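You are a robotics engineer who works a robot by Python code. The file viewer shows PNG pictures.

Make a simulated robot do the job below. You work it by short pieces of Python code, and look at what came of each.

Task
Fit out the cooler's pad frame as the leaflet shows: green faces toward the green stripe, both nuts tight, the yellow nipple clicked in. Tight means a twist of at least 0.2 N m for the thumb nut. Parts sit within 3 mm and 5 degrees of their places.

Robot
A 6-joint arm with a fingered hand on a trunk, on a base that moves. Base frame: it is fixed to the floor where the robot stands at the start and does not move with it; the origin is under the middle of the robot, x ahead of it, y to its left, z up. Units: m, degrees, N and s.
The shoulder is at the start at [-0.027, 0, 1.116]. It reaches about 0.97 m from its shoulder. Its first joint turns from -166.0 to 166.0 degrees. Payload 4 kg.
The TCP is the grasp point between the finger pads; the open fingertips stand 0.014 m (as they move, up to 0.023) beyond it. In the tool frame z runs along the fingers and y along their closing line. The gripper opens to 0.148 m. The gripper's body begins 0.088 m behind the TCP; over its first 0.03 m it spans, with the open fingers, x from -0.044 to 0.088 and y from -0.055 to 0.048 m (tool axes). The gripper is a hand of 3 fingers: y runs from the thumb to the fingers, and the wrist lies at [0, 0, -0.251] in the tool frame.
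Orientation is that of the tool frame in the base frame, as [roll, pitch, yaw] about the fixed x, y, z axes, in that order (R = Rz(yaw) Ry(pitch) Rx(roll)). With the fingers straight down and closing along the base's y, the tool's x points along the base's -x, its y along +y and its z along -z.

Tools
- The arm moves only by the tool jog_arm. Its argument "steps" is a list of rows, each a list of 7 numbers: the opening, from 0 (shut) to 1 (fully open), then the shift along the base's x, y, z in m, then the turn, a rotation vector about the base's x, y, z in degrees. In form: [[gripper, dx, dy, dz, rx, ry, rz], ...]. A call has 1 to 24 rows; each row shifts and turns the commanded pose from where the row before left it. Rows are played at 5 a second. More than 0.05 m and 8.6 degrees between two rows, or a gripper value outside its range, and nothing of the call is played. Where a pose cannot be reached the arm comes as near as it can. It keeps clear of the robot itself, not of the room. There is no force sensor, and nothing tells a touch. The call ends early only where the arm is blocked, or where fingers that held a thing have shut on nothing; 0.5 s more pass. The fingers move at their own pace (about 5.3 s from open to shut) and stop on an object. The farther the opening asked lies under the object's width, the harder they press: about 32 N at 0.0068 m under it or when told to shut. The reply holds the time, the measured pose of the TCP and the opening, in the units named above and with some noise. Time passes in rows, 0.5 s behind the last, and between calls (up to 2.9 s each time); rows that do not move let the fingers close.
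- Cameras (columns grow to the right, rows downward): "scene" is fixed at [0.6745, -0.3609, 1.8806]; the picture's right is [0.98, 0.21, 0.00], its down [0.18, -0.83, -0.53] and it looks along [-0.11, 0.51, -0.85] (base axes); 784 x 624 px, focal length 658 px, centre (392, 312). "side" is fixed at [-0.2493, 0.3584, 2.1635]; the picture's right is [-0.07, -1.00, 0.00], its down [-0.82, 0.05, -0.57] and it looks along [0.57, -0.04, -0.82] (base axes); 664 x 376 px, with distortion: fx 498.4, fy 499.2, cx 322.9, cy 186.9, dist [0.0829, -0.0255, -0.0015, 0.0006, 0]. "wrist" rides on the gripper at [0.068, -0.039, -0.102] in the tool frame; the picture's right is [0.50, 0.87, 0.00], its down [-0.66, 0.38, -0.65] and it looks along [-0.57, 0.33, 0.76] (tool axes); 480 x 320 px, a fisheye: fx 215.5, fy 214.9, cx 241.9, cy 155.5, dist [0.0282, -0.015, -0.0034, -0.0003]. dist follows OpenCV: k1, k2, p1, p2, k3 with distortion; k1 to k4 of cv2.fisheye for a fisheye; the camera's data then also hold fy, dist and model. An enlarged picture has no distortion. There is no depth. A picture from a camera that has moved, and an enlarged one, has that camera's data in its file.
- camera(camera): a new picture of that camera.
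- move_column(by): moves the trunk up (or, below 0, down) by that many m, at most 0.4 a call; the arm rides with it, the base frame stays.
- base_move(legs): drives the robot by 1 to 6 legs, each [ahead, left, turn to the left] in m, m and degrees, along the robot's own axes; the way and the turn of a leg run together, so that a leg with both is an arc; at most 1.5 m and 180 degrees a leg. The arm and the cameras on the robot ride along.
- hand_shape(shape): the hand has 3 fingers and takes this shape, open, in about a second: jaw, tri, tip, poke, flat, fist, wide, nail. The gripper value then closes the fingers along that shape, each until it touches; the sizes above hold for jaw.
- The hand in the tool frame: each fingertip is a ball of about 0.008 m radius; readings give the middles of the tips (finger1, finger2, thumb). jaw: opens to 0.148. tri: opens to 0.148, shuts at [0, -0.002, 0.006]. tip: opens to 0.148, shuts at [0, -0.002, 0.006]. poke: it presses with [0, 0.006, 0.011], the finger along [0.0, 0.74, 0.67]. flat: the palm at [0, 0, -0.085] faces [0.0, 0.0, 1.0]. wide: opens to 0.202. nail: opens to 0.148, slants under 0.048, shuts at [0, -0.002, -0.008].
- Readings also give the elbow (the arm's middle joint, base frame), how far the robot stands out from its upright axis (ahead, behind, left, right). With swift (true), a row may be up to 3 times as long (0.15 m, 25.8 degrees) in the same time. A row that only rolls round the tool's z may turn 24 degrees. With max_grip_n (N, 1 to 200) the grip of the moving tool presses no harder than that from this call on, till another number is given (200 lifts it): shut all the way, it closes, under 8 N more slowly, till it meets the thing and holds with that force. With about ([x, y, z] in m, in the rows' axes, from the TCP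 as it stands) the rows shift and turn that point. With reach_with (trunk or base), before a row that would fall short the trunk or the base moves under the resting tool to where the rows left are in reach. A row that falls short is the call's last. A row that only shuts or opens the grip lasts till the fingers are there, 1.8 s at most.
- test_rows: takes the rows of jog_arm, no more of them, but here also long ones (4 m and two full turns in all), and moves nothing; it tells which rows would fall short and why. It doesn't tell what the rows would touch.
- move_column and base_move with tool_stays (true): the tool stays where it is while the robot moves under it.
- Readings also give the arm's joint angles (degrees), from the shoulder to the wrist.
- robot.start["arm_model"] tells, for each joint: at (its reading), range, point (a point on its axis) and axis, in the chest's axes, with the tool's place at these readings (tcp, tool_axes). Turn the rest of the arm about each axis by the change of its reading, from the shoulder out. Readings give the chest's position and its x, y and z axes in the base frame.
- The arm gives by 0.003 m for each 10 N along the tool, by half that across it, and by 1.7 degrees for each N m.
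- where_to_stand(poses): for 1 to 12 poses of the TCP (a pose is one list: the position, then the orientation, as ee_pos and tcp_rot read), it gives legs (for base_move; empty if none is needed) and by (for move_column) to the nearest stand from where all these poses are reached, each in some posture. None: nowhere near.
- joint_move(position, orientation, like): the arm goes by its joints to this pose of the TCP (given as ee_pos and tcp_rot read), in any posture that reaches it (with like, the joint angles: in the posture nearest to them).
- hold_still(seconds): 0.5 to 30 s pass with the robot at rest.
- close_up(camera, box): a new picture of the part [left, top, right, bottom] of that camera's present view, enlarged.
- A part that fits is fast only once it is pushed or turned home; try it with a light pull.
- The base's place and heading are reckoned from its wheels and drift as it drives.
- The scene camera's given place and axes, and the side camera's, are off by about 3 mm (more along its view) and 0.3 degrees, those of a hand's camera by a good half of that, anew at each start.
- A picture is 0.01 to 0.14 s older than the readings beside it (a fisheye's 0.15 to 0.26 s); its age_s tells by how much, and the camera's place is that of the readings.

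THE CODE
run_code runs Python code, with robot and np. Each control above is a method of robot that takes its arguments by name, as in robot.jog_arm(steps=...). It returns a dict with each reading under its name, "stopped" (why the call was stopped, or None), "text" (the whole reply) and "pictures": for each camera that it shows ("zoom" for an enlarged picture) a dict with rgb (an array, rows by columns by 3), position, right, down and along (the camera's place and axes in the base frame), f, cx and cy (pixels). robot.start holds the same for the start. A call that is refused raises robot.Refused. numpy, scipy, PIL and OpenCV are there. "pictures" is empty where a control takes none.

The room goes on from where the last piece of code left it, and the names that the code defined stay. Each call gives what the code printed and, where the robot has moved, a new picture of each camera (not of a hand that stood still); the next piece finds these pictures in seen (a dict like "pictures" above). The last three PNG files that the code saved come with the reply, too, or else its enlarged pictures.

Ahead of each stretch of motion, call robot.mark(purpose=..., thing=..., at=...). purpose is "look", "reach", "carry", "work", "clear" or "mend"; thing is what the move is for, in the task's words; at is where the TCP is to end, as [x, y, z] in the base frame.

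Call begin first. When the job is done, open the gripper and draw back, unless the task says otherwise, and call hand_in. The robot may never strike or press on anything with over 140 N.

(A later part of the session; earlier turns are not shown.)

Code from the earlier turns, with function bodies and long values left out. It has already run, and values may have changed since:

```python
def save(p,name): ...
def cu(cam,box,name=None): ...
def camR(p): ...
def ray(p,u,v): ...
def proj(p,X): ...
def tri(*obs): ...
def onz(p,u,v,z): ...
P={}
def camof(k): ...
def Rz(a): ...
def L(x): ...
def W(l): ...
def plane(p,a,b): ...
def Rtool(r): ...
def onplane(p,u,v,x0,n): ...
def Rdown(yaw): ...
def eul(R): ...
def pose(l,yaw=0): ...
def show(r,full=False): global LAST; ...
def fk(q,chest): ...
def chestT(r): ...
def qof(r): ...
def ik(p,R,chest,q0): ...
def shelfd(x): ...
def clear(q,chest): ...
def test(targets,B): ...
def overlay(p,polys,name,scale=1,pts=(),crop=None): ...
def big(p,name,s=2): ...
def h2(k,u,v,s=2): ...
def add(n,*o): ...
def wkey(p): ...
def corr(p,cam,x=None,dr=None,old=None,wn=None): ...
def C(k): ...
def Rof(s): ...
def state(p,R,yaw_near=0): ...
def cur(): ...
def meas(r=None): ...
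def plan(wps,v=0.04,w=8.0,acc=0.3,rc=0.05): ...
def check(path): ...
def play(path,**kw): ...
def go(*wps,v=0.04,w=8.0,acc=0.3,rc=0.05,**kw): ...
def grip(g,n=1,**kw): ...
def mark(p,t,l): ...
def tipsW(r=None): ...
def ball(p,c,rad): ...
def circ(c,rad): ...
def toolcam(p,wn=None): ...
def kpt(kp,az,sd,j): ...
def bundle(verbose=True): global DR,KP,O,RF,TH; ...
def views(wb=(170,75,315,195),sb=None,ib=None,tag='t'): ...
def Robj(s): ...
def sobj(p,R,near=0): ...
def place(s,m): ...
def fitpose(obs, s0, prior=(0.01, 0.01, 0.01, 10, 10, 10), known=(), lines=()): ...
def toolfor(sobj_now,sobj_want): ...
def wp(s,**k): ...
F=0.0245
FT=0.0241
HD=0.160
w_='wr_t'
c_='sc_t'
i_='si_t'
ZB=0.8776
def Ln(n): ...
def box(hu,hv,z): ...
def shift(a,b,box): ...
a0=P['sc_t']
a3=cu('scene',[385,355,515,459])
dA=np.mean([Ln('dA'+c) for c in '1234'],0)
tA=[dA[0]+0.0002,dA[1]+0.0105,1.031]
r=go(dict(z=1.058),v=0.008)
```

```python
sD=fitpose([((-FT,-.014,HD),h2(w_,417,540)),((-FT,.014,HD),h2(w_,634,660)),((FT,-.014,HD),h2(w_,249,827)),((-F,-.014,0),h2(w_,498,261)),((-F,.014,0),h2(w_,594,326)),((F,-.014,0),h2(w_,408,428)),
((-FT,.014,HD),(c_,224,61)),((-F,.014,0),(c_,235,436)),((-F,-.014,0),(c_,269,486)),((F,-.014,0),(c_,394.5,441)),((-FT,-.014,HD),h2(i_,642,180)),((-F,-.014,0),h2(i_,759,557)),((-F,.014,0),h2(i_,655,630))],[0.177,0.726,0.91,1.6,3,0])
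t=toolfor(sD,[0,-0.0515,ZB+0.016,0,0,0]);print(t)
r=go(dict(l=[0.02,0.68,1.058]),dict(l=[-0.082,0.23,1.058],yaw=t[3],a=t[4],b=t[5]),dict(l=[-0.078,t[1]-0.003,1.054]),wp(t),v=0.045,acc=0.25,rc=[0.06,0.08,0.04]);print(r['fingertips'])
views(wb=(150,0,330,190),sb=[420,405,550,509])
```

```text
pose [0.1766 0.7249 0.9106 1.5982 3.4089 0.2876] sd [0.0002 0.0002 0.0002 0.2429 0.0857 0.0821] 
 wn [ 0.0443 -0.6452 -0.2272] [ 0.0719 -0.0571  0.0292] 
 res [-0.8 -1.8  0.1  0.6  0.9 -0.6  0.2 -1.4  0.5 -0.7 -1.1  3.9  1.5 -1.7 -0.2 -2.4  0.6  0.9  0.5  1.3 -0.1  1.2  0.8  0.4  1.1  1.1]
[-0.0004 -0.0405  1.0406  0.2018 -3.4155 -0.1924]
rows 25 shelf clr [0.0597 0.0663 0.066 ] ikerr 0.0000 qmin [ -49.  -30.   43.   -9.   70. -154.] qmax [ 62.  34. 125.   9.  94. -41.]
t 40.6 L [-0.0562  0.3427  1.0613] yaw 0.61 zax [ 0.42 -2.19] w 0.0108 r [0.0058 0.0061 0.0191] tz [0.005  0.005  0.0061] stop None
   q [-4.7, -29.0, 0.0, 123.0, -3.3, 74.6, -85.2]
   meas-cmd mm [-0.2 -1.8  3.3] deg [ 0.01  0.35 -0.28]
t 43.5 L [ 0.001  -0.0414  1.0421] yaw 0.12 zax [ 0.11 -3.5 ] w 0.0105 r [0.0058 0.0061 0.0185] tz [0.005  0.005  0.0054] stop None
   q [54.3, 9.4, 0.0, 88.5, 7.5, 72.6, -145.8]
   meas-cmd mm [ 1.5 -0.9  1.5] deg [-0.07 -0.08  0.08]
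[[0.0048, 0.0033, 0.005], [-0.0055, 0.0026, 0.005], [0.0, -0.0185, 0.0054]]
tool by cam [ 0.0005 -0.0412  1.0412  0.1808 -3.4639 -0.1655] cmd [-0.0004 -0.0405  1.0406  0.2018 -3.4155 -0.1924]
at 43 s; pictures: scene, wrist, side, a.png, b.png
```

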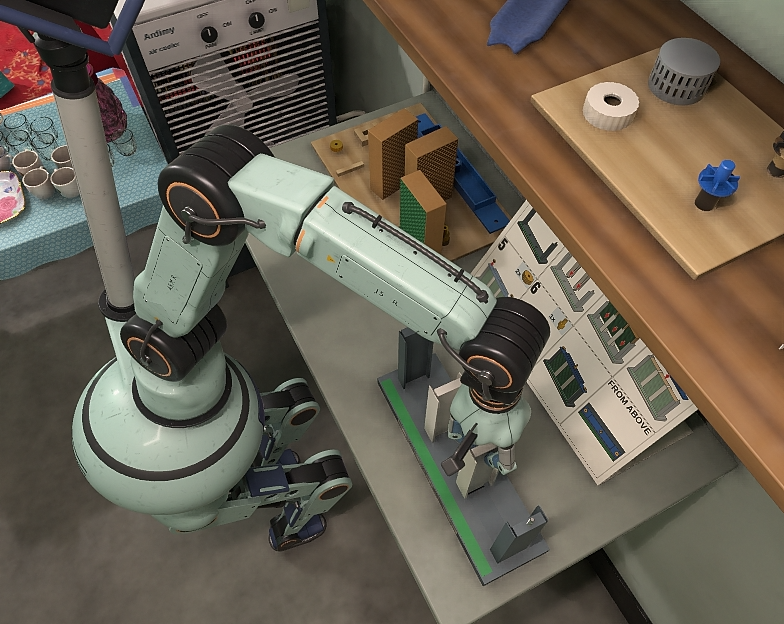

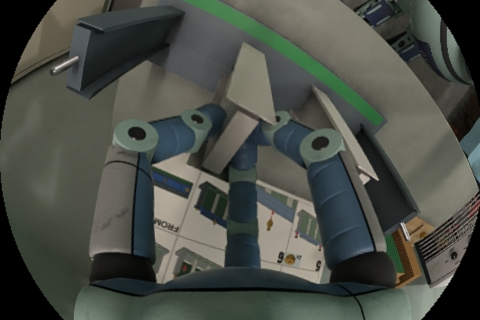

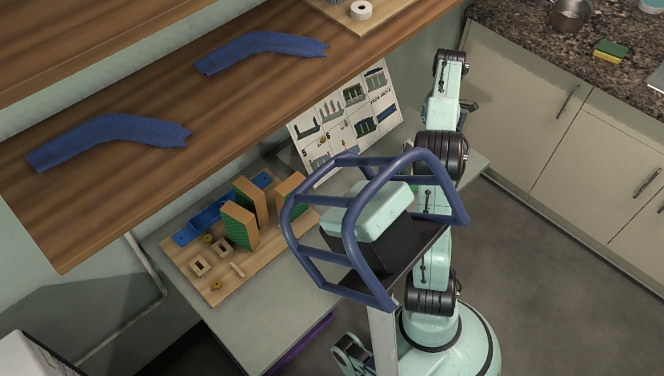

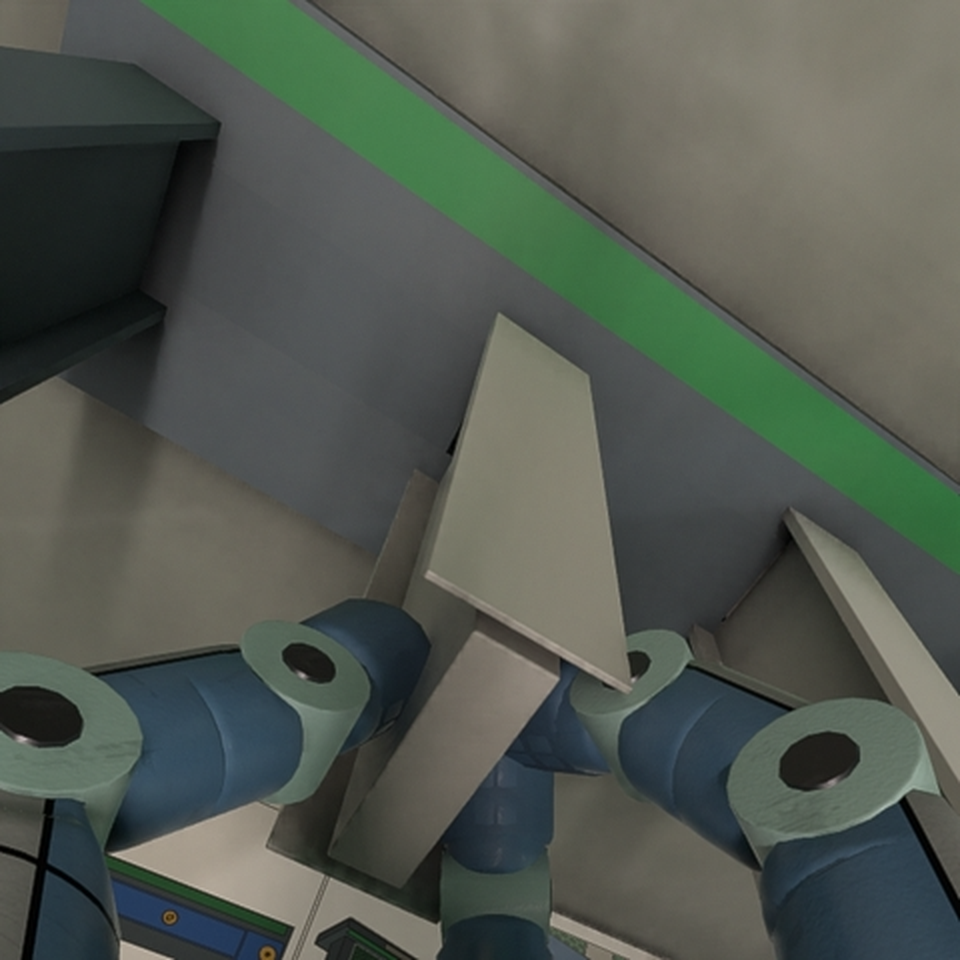

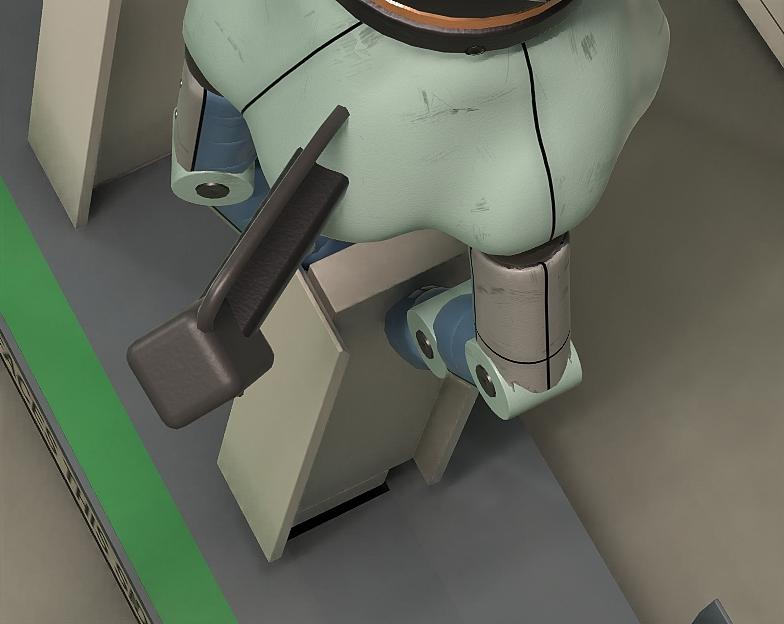

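```python
kn=[((-F,-0.1426,ZB),h2(w_,221,123)),((-F,-0.1642,ZB),h2(w_,134,64)),((F,-0.1426,ZB),h2(w_,164,319)),(Ln('s2c'),h2(w_,446.5,452)),(L(onz(C(c_),78,229,ZB)),h2(w_,789.5,507))]
sD=fitpose([((-FT,-.014,HD),h2(w_,425,573)),((-FT,.014,HD),h2(w_,632,690)),((FT,-.014,HD),h2(w_,266,846)),((-F,-.014,0),h2(w_,499,312)),((-F,.014,0),h2(w_,590,375)),((F,-.014,0),h2(w_,413,471)),
((-FT,-.014,HD),(c_,339.5,351)),((-F,.014,0),(c_,217,462)),((-F,-.014,0),(c_,270,562)),((F,-.014,0),(c_,440,481))],[0,-0.052,0.894,0,0,0],known=kn)
t=toolfor(sD,[0.0002,-0.052,ZB+0.0122,0,0,0]);print(t-cur())
assert np.abs(t-cur())[:2].max()<0.005
r=go(wp(t),v=0.005,acc=0.5)
views(wb=(150,0,330,190),sb=[420,405,550,509])
overlay(C('sc_t'),[(place([0,-0.052,ZB+0.0122,0,0,0],box(F,.014,0)),'red'),(place([0,-0.052,ZB,0,0,0],box(.0153,.0062,0)),'yellow')],'c.png',3,crop=(600,1200,1440,1780))
```

```text
pose [-0.0007 -0.0507  0.8932 -0.9374 -0.0532  0.0498] sd [0.0002 0.0002 0.0006 0.2194 0.0808 0.0846] 
 wn [-0.315  -0.2744  0.0198] [-0.0896  0.1    -0.1849] 
 res [ 0.7  0.4 -1.1  1.   0.4 -0.5 -0.7  0.7 -1.1  0.8 -2.   4.2 -0.5  0.9 -1.8  0.7 -2.6  1.2 -0.9  0.8  1.  -1.7  1.3 -1.5  0.7 -1.5  0.8 -0.9 -0.
 -1.1]
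[ 0.0006 -0.0014 -0.0034  0.9358  0.0576 -0.1048]
rows 2 shelf clr [0.1172 0.1133 0.1131] ikerr 0.0000 qmin [  55.    9.   89.    8.   72. -147.] qmax [  55.    9.   89.    8.   72. -147.]
t 44.1 L [ 0.0012 -0.0442  1.0385] yaw 1.03 zax [ 0.06 -3.4 ] w 0.0105 r [0.0058 0.0061 0.0185] tz [0.005  0.005  0.0054] stop None
   q [54.3, 9.8, 0.0, 88.5, 7.7, 72.2, -146.8]
   meas-cmd mm [ 1.1 -2.3  1.2] deg [-0.11 -0.04  0.24]
tool by cam [ 0.0001 -0.0424  1.0374  1.0305 -3.4673 -0.1576] cmd [ 0.0001 -0.0419  1.0373  1.1376 -3.358  -0.2972]
at 44 s; pictures: scene, wrist, side, a.png, b.png, c.png
```

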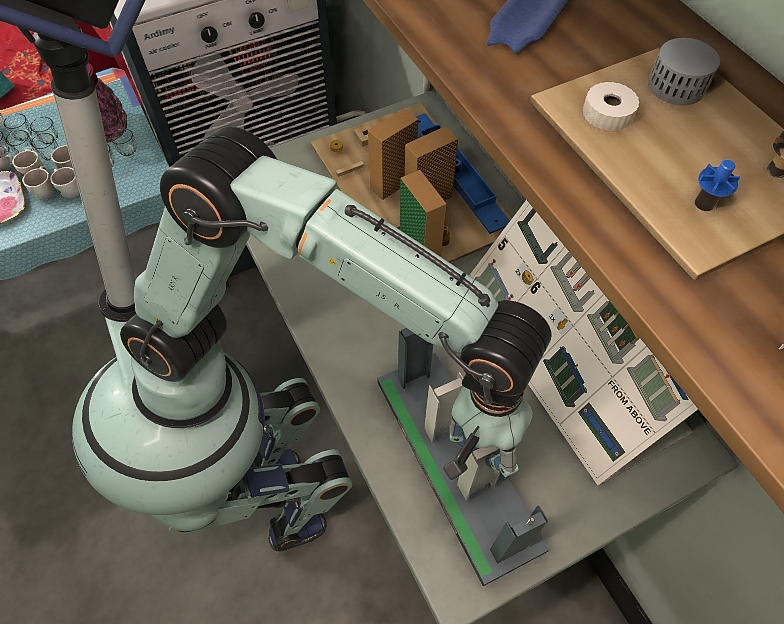

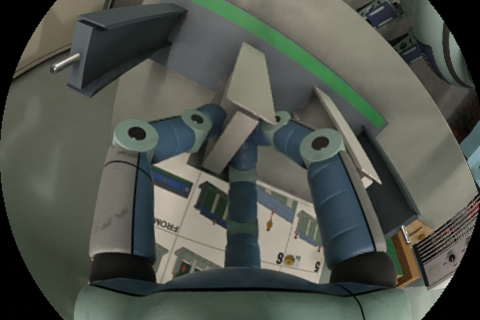

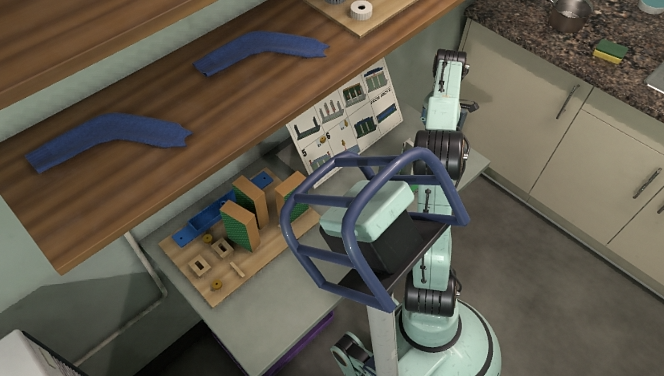

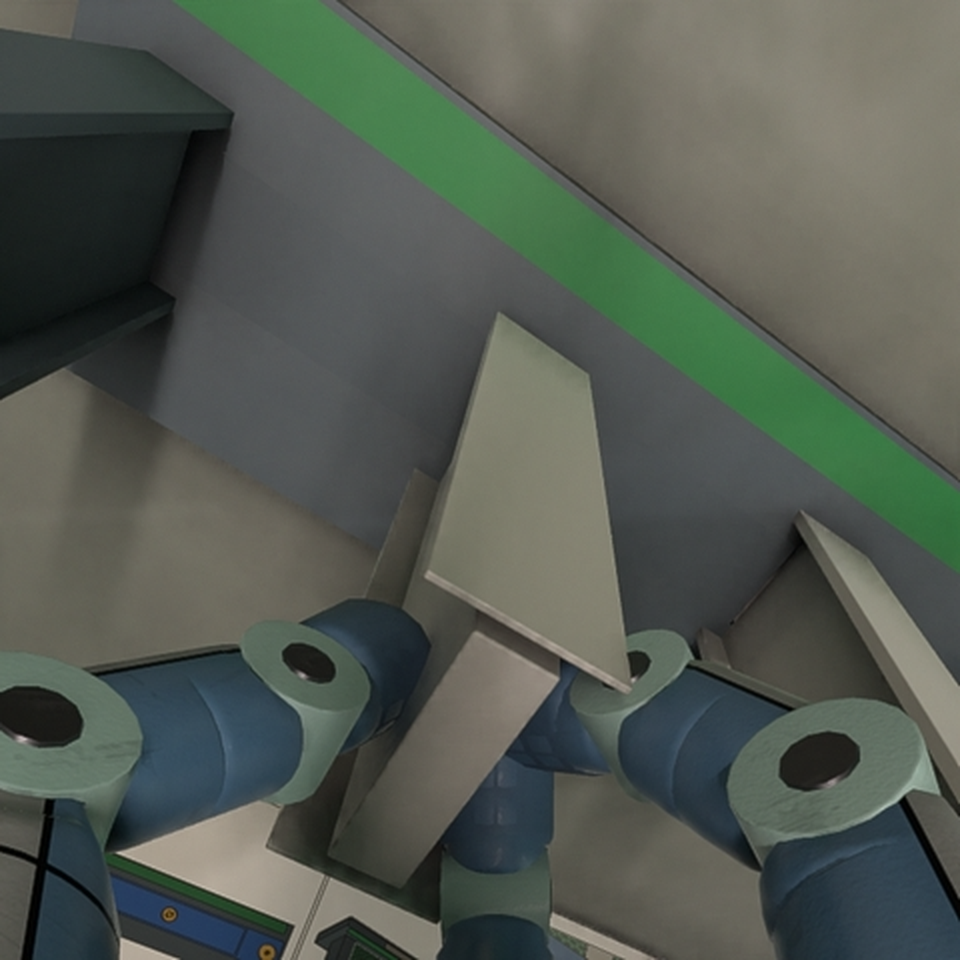

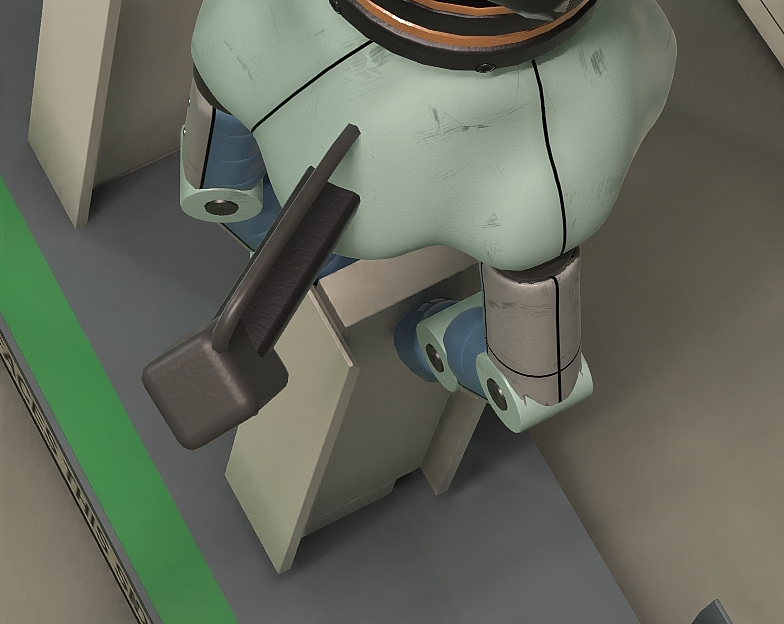

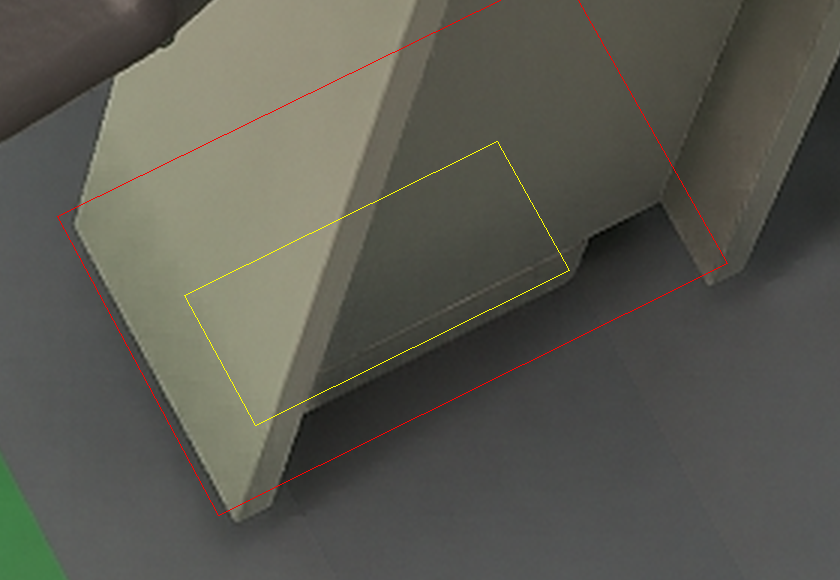

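```python
e=np.mean([L(onz(C(c_),u,v,ZB+0.0122))-np.array(m) for m,(u,v) in [((-F,.014,0),(224.7,474.7)),((-F,-.014,0),(278.7,574)),((F,-.014,0),(447.5,489.5))]],0)-[0,-0.052,0];print(e)
mark('work','second divider of the pad frame',cur()[:3]+[0,0,-0.016])
r=go(dict(d=[-0.75*e[0],-0.75*e[1],-0.001]),dict(d=[0,0,-0.006]),v=0.002,acc=0.5,rc=0.0005);print(r['fingertips'])
views(wb=(150,0,330,190),sb=[420,405,550,509])
overlay(C('sc_t'),[(place([0,-0.052,ZB+0.0052,0,0,0],box(F,.014,0)),'red'),(place([0,-0.052,ZB,0,0,0],box(.0153,.0062,0)),'yellow')],'c.png',3,crop=(600,1200,1440,1780))
```

```text
[ 0.001  -0.0012  0.8898]
rows 5 shelf clr [0.1189 0.1153 0.1151] ikerr 0.0000 qmin [  54.    9.   90.    8.   71. -147.] qmax [  55.    9.   90.    8.   72. -147.]
t 45.6 L [ 0.0017 -0.0428  1.0309] yaw 1.03 zax [ 0.06 -3.4 ] w 0.01 r [0.0058 0.0061 0.0185] tz [0.005  0.005  0.0054] stop None
   q [54.2, 9.8, 0.0, 89.8, 7.7, 70.9, -146.8]
   meas-cmd mm [ 2.3 -1.7  0.6] deg [-0.11 -0.04  0.24]
[[0.0048, 0.0033, 0.005], [-0.005, 0.0035, 0.005], [0.0, -0.0185, 0.0054]]
tool by cam [ 0.0011 -0.043   1.0321  1.0479 -3.5011 -0.1632] cmd [-0.0006 -0.041   1.0303  1.1376 -3.358  -0.2972]
at 46 s; pictures: scene, wrist, side, a.png, b.png, c.png
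```

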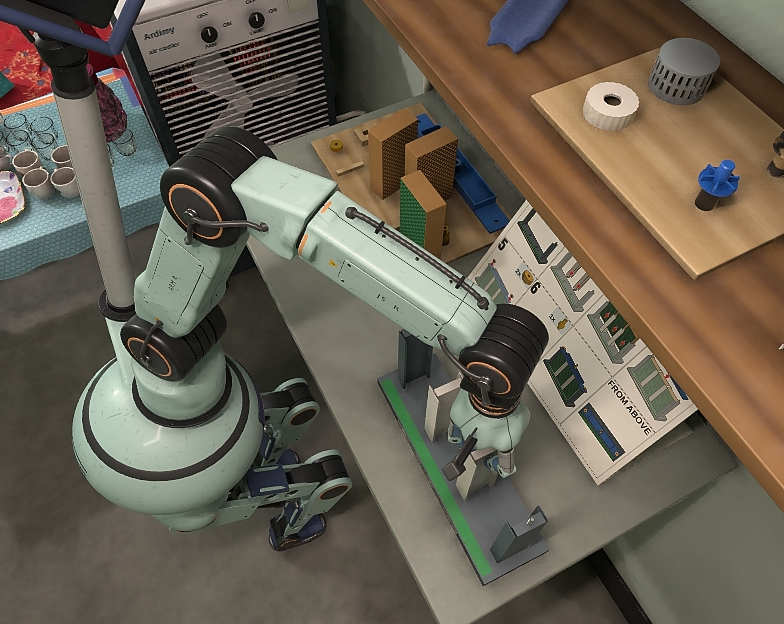

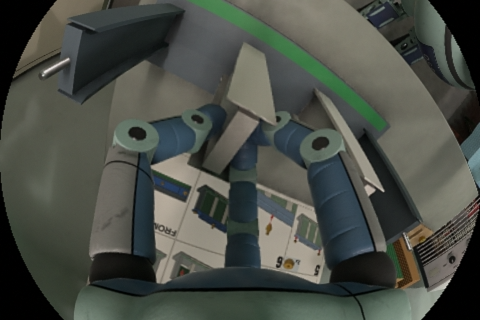

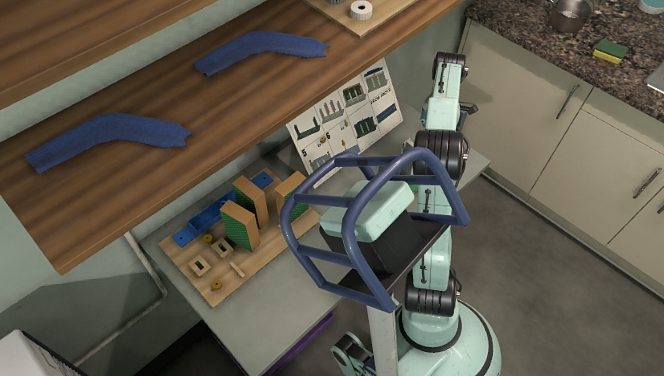

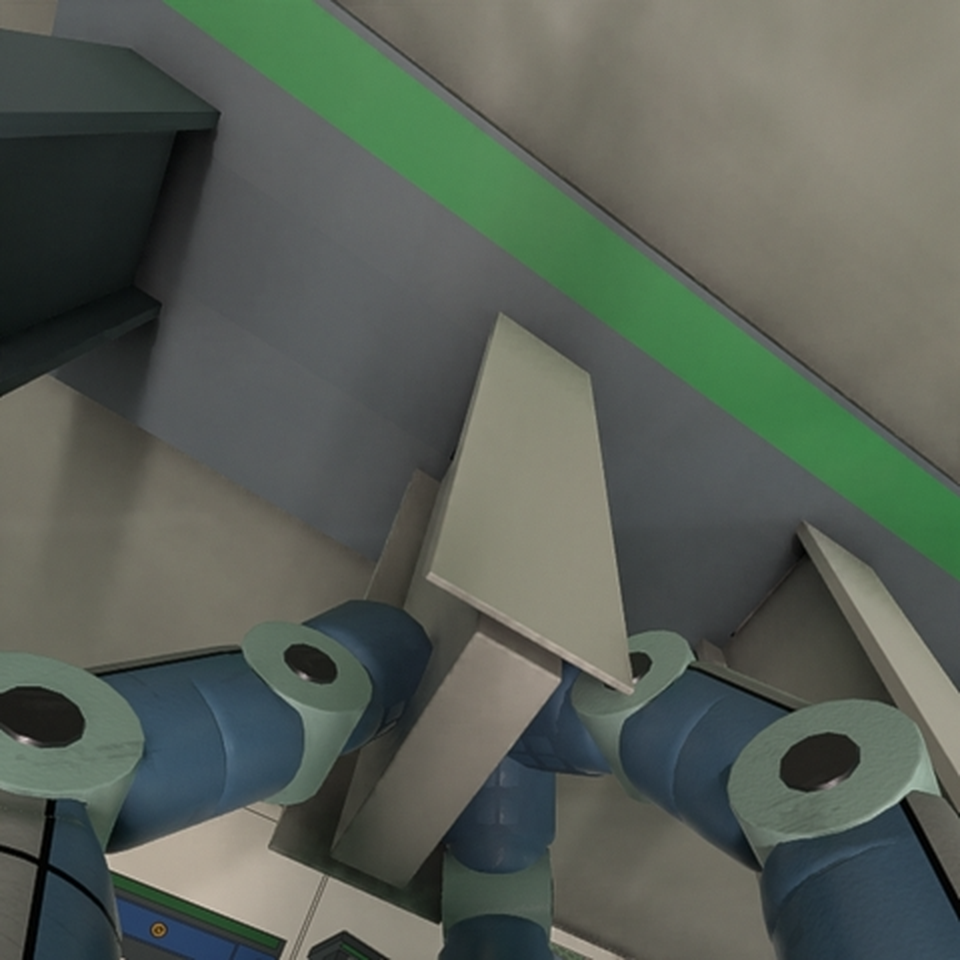

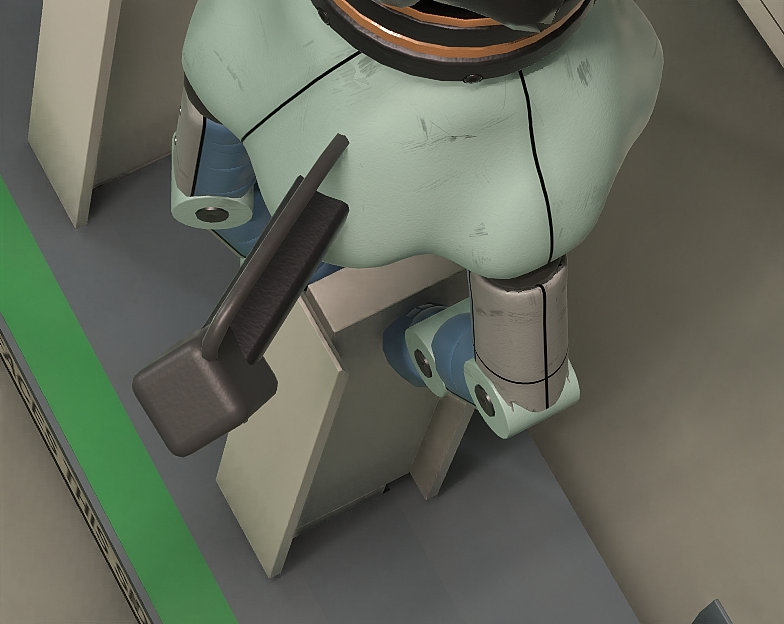

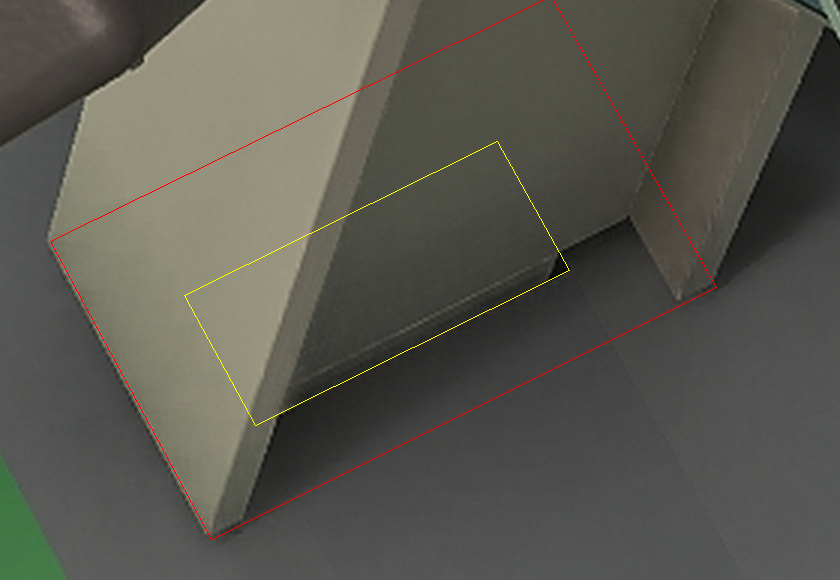

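```python
r=go(dict(d=[0,0,-0.0095]),v=0.003,acc=0.5)
P['sc_t']=cu('scene',[420,405,550,509])
overlay(C('sc_t'),[(place([0,-0.052,ZB,0,0,0],box(F,.014,0)),'red'),(place([0,-0.052,ZB,0,0,0],box(FT,.014,HD)),'yellow')],'c.png',2,crop=(350,450,1150,1220))
assert meas()[2]<1.0265
mark('clear','second divider of the pad frame',[0,-0.041,1.085])
r=grip(0.31,1)
P['wr_s2']=cu('wrist',[20,0,200,130]);big(P['wr_s2'],'a.png')
P['wr_s1']=cu('wrist',[350,110,440,260]);big(P['wr_s1'],'b.png')
```

```text
rows 5 shelf clr [0.1241 0.1214 0.1211] ikerr 0.0000 qmin [  54.    9.   91.    8.   69. -147.] qmax [  54.   10.   92.    8.   70. -147.]
t 46.9 L [ 0.001  -0.0421  1.0252] yaw 1.02 zax [ 0.17 -3.7 ] w 0.0101 r [0.0058 0.0058 0.0185] tz [0.005  0.0059 0.0054] stop None
   q [53.9, 9.7, 0.0, 90.9, 7.6, 69.6, -146.7]
   meas-cmd mm [ 1.6 -1.1  4.4] deg [-0.11 -0.34  0.13]
t 48.3 L [ 0.0006 -0.0408  1.0211] yaw 0.92 zax [ 0.16 -3.5 ] w 0.0467 r [0.0316 0.0314 0.0314] tz [0.0059 0.0056 0.0068] stop None
   q [53.9, 9.9, 0.0, 91.2, 7.7, 69.3, -146.7]
   meas-cmd mm [1.2 0.3 0.3] deg [-0.21 -0.14  0.14]
at 48 s; pictures: scene, wrist, side, c.png, a.png, b.png
```

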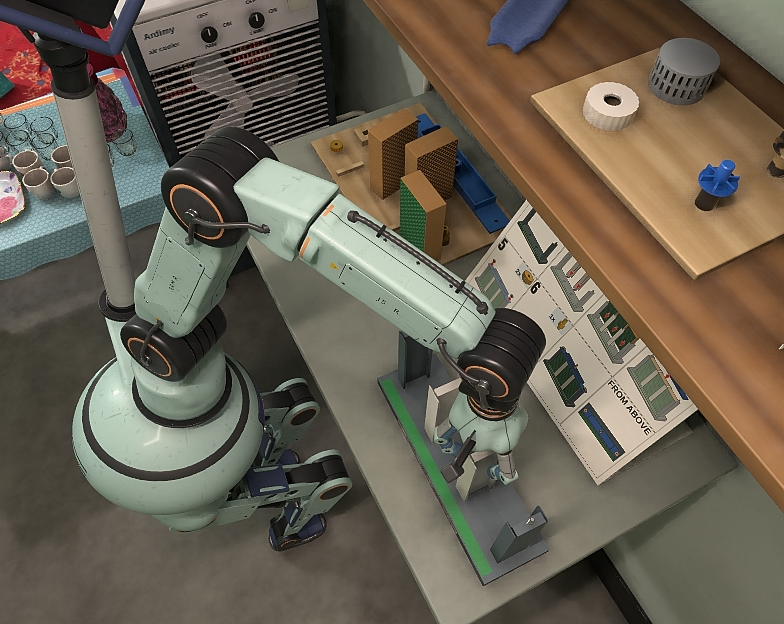

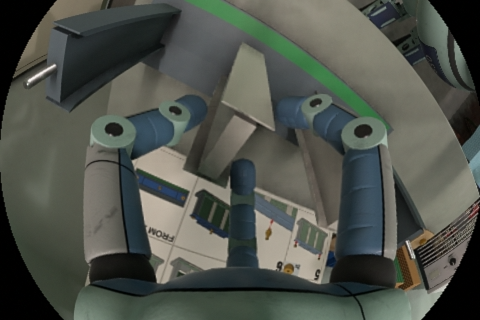

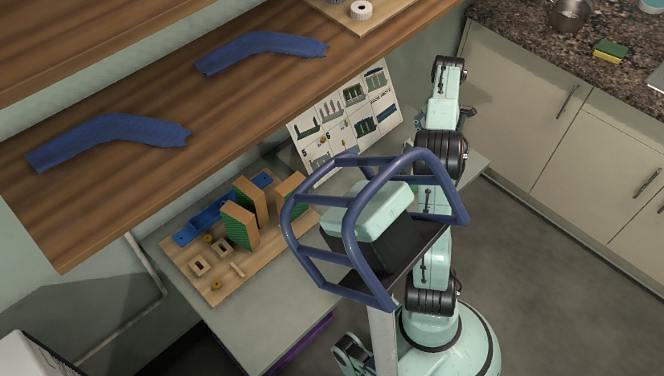

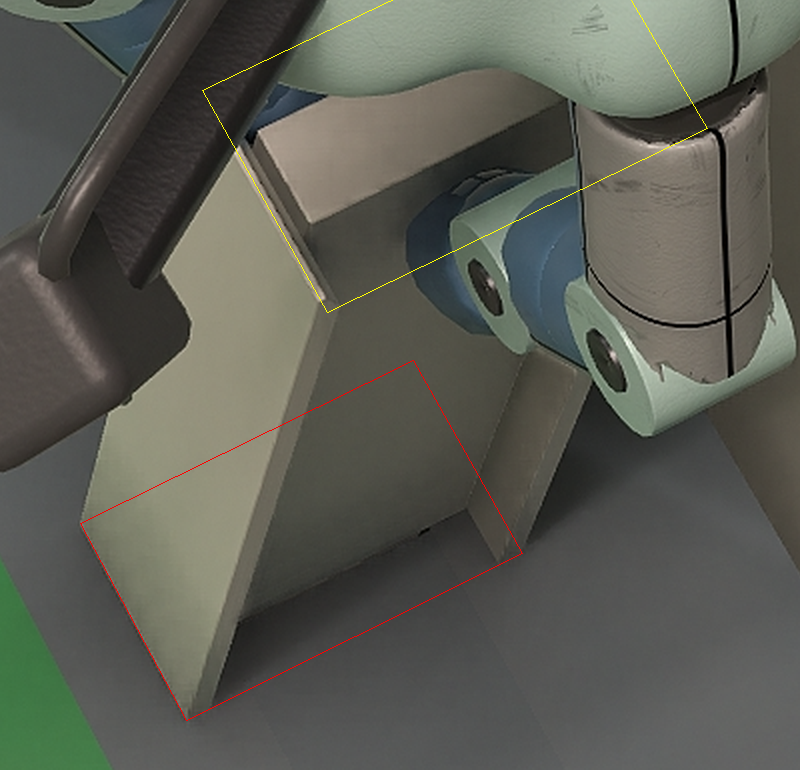

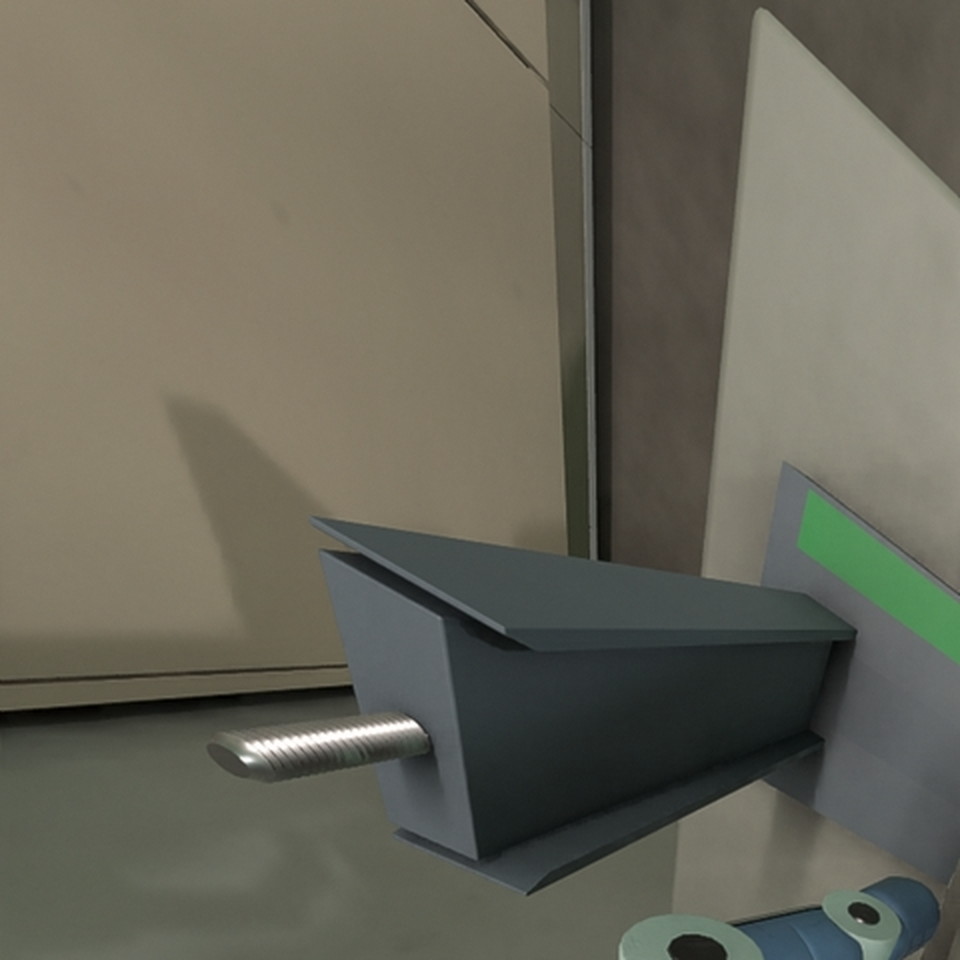

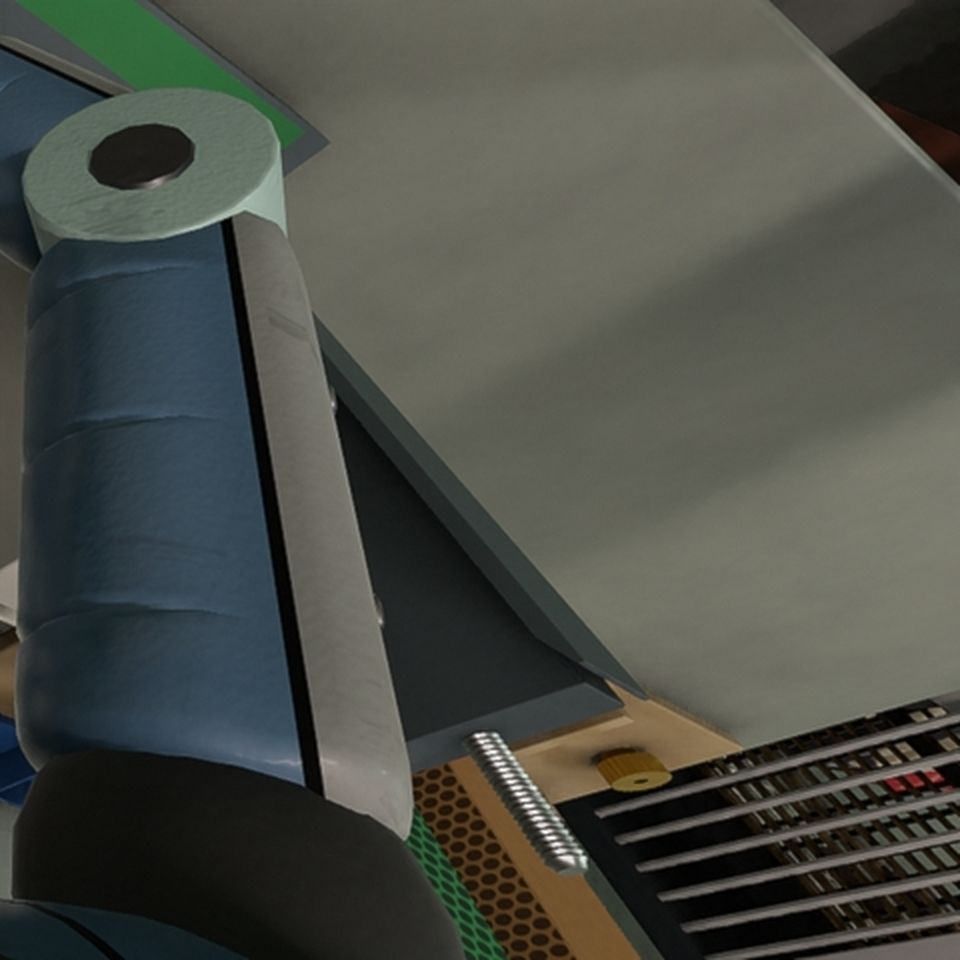

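```python
add('stud2',h2('wr_s2',227,760));add('bNR',h2('wr_s2',783.5,461));add('stud1',h2('wr_s1',570,864));add('bNL',h2('wr_s1',330,142));add('nut1',h2('wr_s1',640,780))
add('wP2a',h2('wr_s2',317,548),('sc_post2',438,311));add('wP2b',h2('wr_s2',442,617),('sc_post2',403,250));add('wP2c',h2('wr_s2',478,861),('sc_post2',574,161))
X=bundle(False)
ZB=Ln('s1a')[2]
for n in ['s1a','stud1','stud2','wP2a','wP2b','wP2c','nut1','nut2','trayh','trayh2','p3bot','p3bot2']:print(n,Ln(n))
PAD={}
for i in (1,2,3):
    a,b,c,d=[Ln(f'p{i}{k}') for k in 'abcd'];ce=(a+b+c+d)/4
    if i<3: lg=(b-a+c-d)/2;sh=(a-d+b-c)/2;ang=np.degrees(np.arctan2(lg[1],lg[0]))-90
    else: lg=(a-d+b-c)/2;sh=(b-a+c-d)/2;ang=np.degrees(np.arctan2(lg[1],lg[0]))-90
    PAD[i]=(ce,ang);print(i,ce,ang,np.linalg.norm(lg),np.linalg.norm(sh))
print(cur())
```

```text
wn [ 0.2749 -0.0715  1.1913] [ 0.1516  0.5932 -0.0655] [0.033  0.0275 0.0032]
wn [ 0.2754 -0.0692  1.3113] [-0.0452 -0.6574  0.2796] [-0.0727 -0.0463 -0.0087]
wn [0.3697 0.6018 1.133 ] [0.2326 0.0154 0.1043] [ 0.0092 -0.0129  0.0082]
wn [0.4196 0.5377 1.1695] [-0.1543 -0.0189  0.0228] [-0.0273 -0.0209 -0.016 ]
wn [0.5149 0.218  1.1636] [ 0.0849  0.0418 -0.0049] [0.0077 0.034  0.0458]
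wn [ 0.694  -0.1039  1.1252] [-0.1717 -0.031  -0.3031] [-0.0003  0.0217  0.001 ]
scene [-1.8613  0.7677  2.246 ] [-0.1221 -0.0806 -0.1341] [1.2202 1.1915 1.4766]
side [-1.3251  0.7112 -1.719 ] [-0.0465 -0.1884  0.023 ] [1.5751 1.4963 1.5841]
wrist [-0.6284  1.3994  2.8135] [ 0.1031  0.0336 -0.1597] [0.3004 1.0082 1.1886]
drift [ 1.8504 -1.1533] -0.22124327977222402 KP [ 0.0088  0.0583 -0.0415  0.0483 -0.0094  0.0598 -0.0424  0.0425 -0.0135] cost 68.84515450510017 245
[ 0.7007 -0.0032  0.    ] 37.84413412744638
s1a [-0.0154  0.0583  0.8781]
stud1 [-0.0001  0.1574  1.0611]
stud2 [ 0.0001 -0.1571  1.0617]
wP2a [-0.0208 -0.1641  1.0392]
wP2b [-0.0208 -0.1504  1.0389]
wP2c [ 0.0211 -0.1502  1.0391]
nut1 [0.0973 0.7097 0.883 ]
nut2 [0.2333 0.6483 0.8845]
trayh [0.2999 0.389  0.8733]
trayh2 [0.291  0.7034 0.8732]
p3bot [0.1216 0.3567 0.8687]
p3bot2 [0.1168 0.4458 0.8685]
1 [0.1626 0.5694 1.0263] -74.86900221235399 0.08936382721593804 0.03896668164937045
2 [0.2066 0.4995 1.0264] -83.52941680433787 0.08875069292385844 0.0390692510606557
3 [0.1386 0.4015 1.0265] 3.029802132037233 0.08925558840827845 0.03902710382920034
[-0.0012 -0.0408  1.0208  1.0635 -3.3583 -0.2928]
at 48 s; pictures: none, as the robot has not moved
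```

```python
def padgrasp(i,y0=0.012):
    ce,ang=PAD[i];yaw=ang-90;return ce+Rz(yaw)@[0,y0,0],yaw
tp,yw=padgrasp(3);print(tp,yw)
mark('reach','first pad',[tp[0],tp[1],1.0225])
r=go(dict(l=[-0.001,-0.039,1.092]),dict(l=[-0.005,0.23,1.092],a=0,b=0,yaw=-45,g=0.65),dict(l=[0.06,0.33,1.053],yaw=-68,g=0.8),dict(l=[tp[0]-0.0005,tp[1]+0.001,1.05],yaw=yw),rc=[0.02,0.04,0.05],v=0.04)
views(wb=(130,40,350,220),sb=[370,150,500,254],ib=[240,150,350,212])
```

```text
[0.1506 0.4022 1.0265] -86.97019786796277
rows 17 shelf clr [0.0497 0.0637 0.0634] ikerr 0.0000 qmin [  -9.  -17.   84.   -2.   71. -147.] qmax [ 55.   9. 109.   8.  80.   7.]
t 52.3 L [0.1506 0.4022 1.0491] yaw -87.04 zax [0.1  0.01] w 0.1178 r [0.0673 0.0674 0.0673] tz [0.0056 0.0057 0.0059] stop None
   q [-9.3, 4.1, 0.0, 89.1, -1.9, 75.6, 6.4]
   meas-cmd mm [ 0.5 -1.  -0.9] deg [-0.07  0.01 -0.1 ]
tool by cam [  0.1509   0.4016   1.0488 -87.0467   0.0539  -0.1462] cmd [  0.1501   0.4032   1.05   -86.9702   0.       0.    ]
at 52 s; pictures: scene, wrist, side, a.png, b.png, c.png
```

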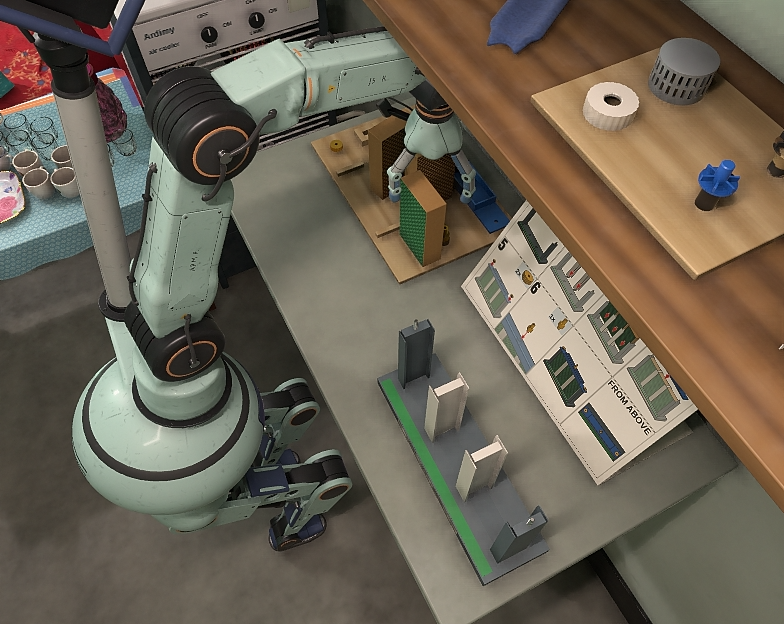

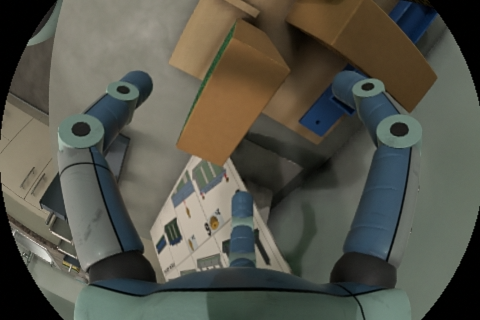

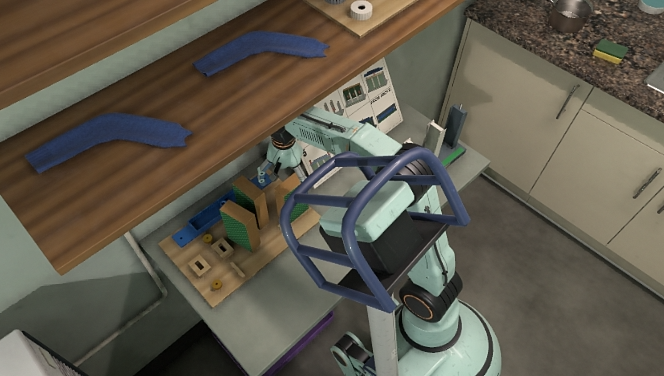

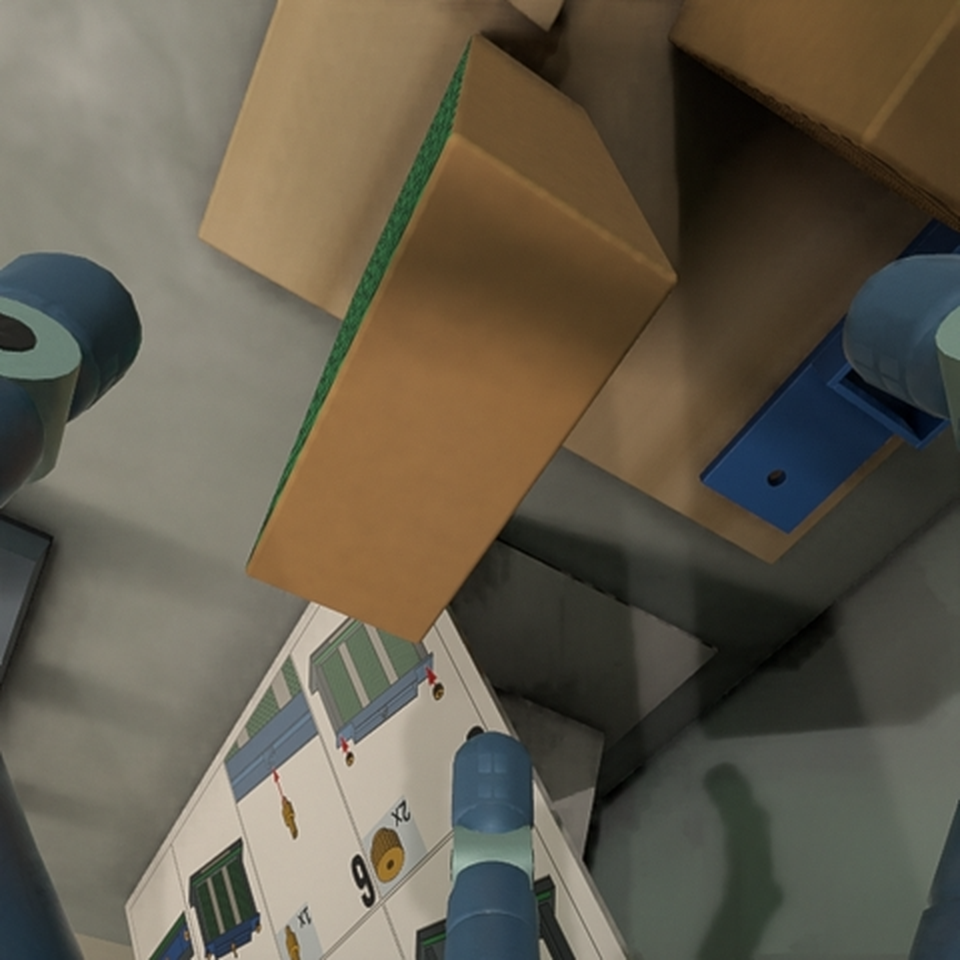

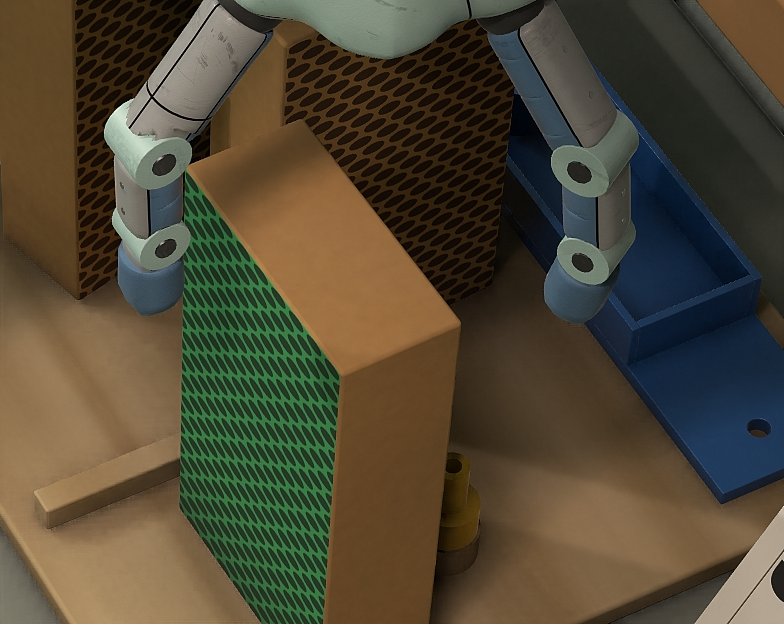

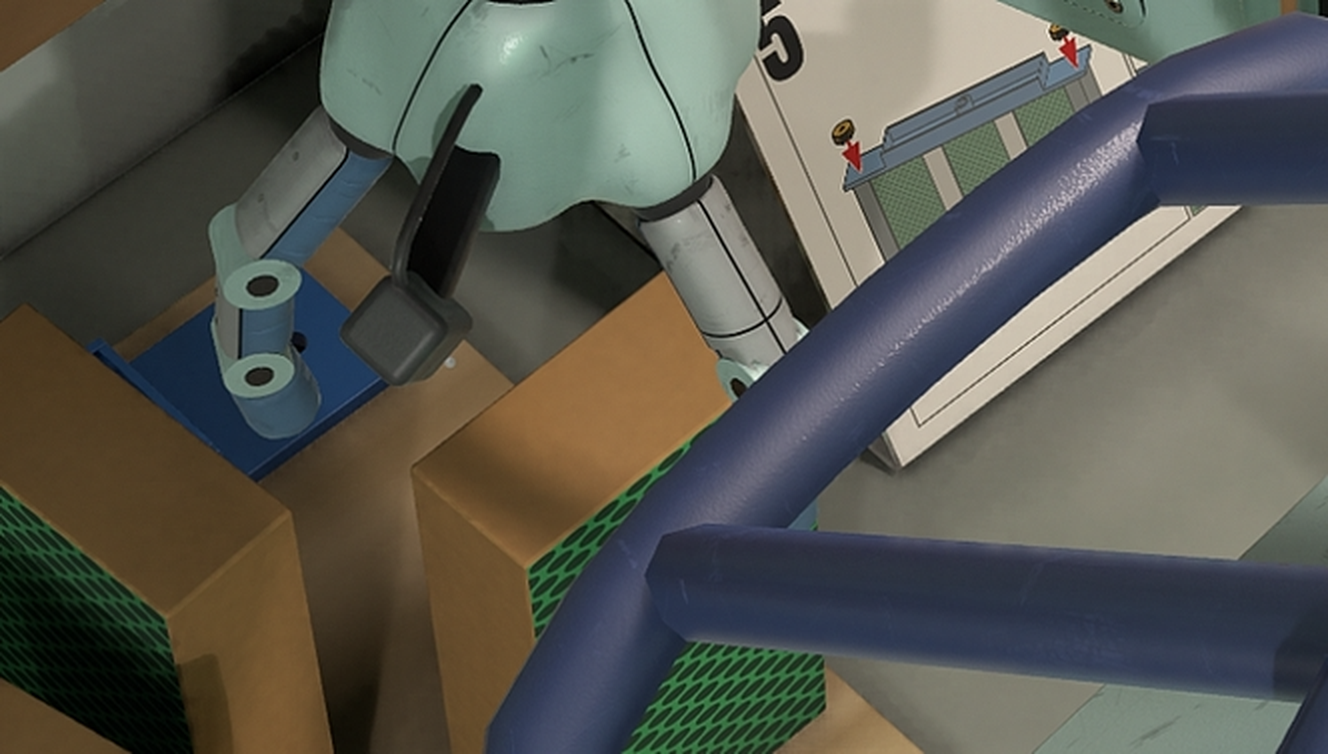

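```python
P['wr_p3g']=P['wr_t']
pts=[('p3a',453,133),('p3b',678,278),('p3c',418,644),('p3d',247,572),('trayh',777,478),('trayc',700,479),('p2d',865,141)]
ds=[]
for n,u,v in pts:
    o=h2('wr_p3g',u,v);ds.append(L(onz(C('wr_p3g'),*o[1:],Ln(n)[2]))-Ln(n));print(n,ds[-1]*1000);add(n,o)
dm=np.mean(ds[:4],0);assert np.abs(dm).max()<0.003
r=go(dict(d=[dm[0],dm[1],-0.027]),v=0.012,acc=0.4)
r=grip(0,2,max_grip_n=10);print(r['fingertips'])
views(wb=(130,10,350,220),sb=[370,160,500,264],ib=[240,160,350,222])
```

```text
p3a [-0.8773 -0.2487  0.    ]
p3b [-0.3633 -0.0681  0.    ]
p3c [-0.3035 -1.1165  0.    ]
p3d [-0.2699  0.1095  0.    ]
trayh [ 1.7154 -1.5076  0.    ]
trayc [1.0415 0.1274 0.    ]
p2d [0.0053 0.1994 0.    ]
rows 4 shelf clr [0.0528 0.0788 0.0785] ikerr 0.0000 qmin [-9.  4. 90. -2. 71.  7.] qmax [-9.  4. 93. -2. 75.  7.]
t 53.5 L [0.151  0.4013 1.0235] yaw -87.04 zax [0.1  0.01] w 0.1178 r [0.0673 0.0674 0.0673] tz [0.0056 0.0057 0.0059] stop None
   q [-9.1, 4.5, 0.0, 92.7, -1.9, 71.4, 6.4]
   meas-cmd mm [ 1.4 -1.6  0.5] deg [-0.07  0.01 -0.1 ]
t 57.4 L [0.1509 0.4013 1.0237] yaw -86.84 zax [0.19 0.11] w 0.0491 r [0.0237 0.0246 0.0376] tz [0.0045 0.0035 0.0056] stop None
   q [-9.1, 4.5, 0.0, 92.7, -1.9, 71.4, 6.4]
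   meas-cmd mm [ 1.3 -1.5  0.7] deg [ 0.13  0.11 -0.19]
[[0.0191, 0.0141, 0.0045], [-0.0202, 0.0141, 0.0035], [-0.0001, -0.0376, 0.0056]]
tool by cam [  0.1494   0.4019   1.0221 -86.9931   0.0273  -0.1188] cmd [  0.1496   0.4028   1.023  -86.9702   0.       0.    ]
at 57 s; pictures: scene, wrist, side, a.png, b.png, c.png
```

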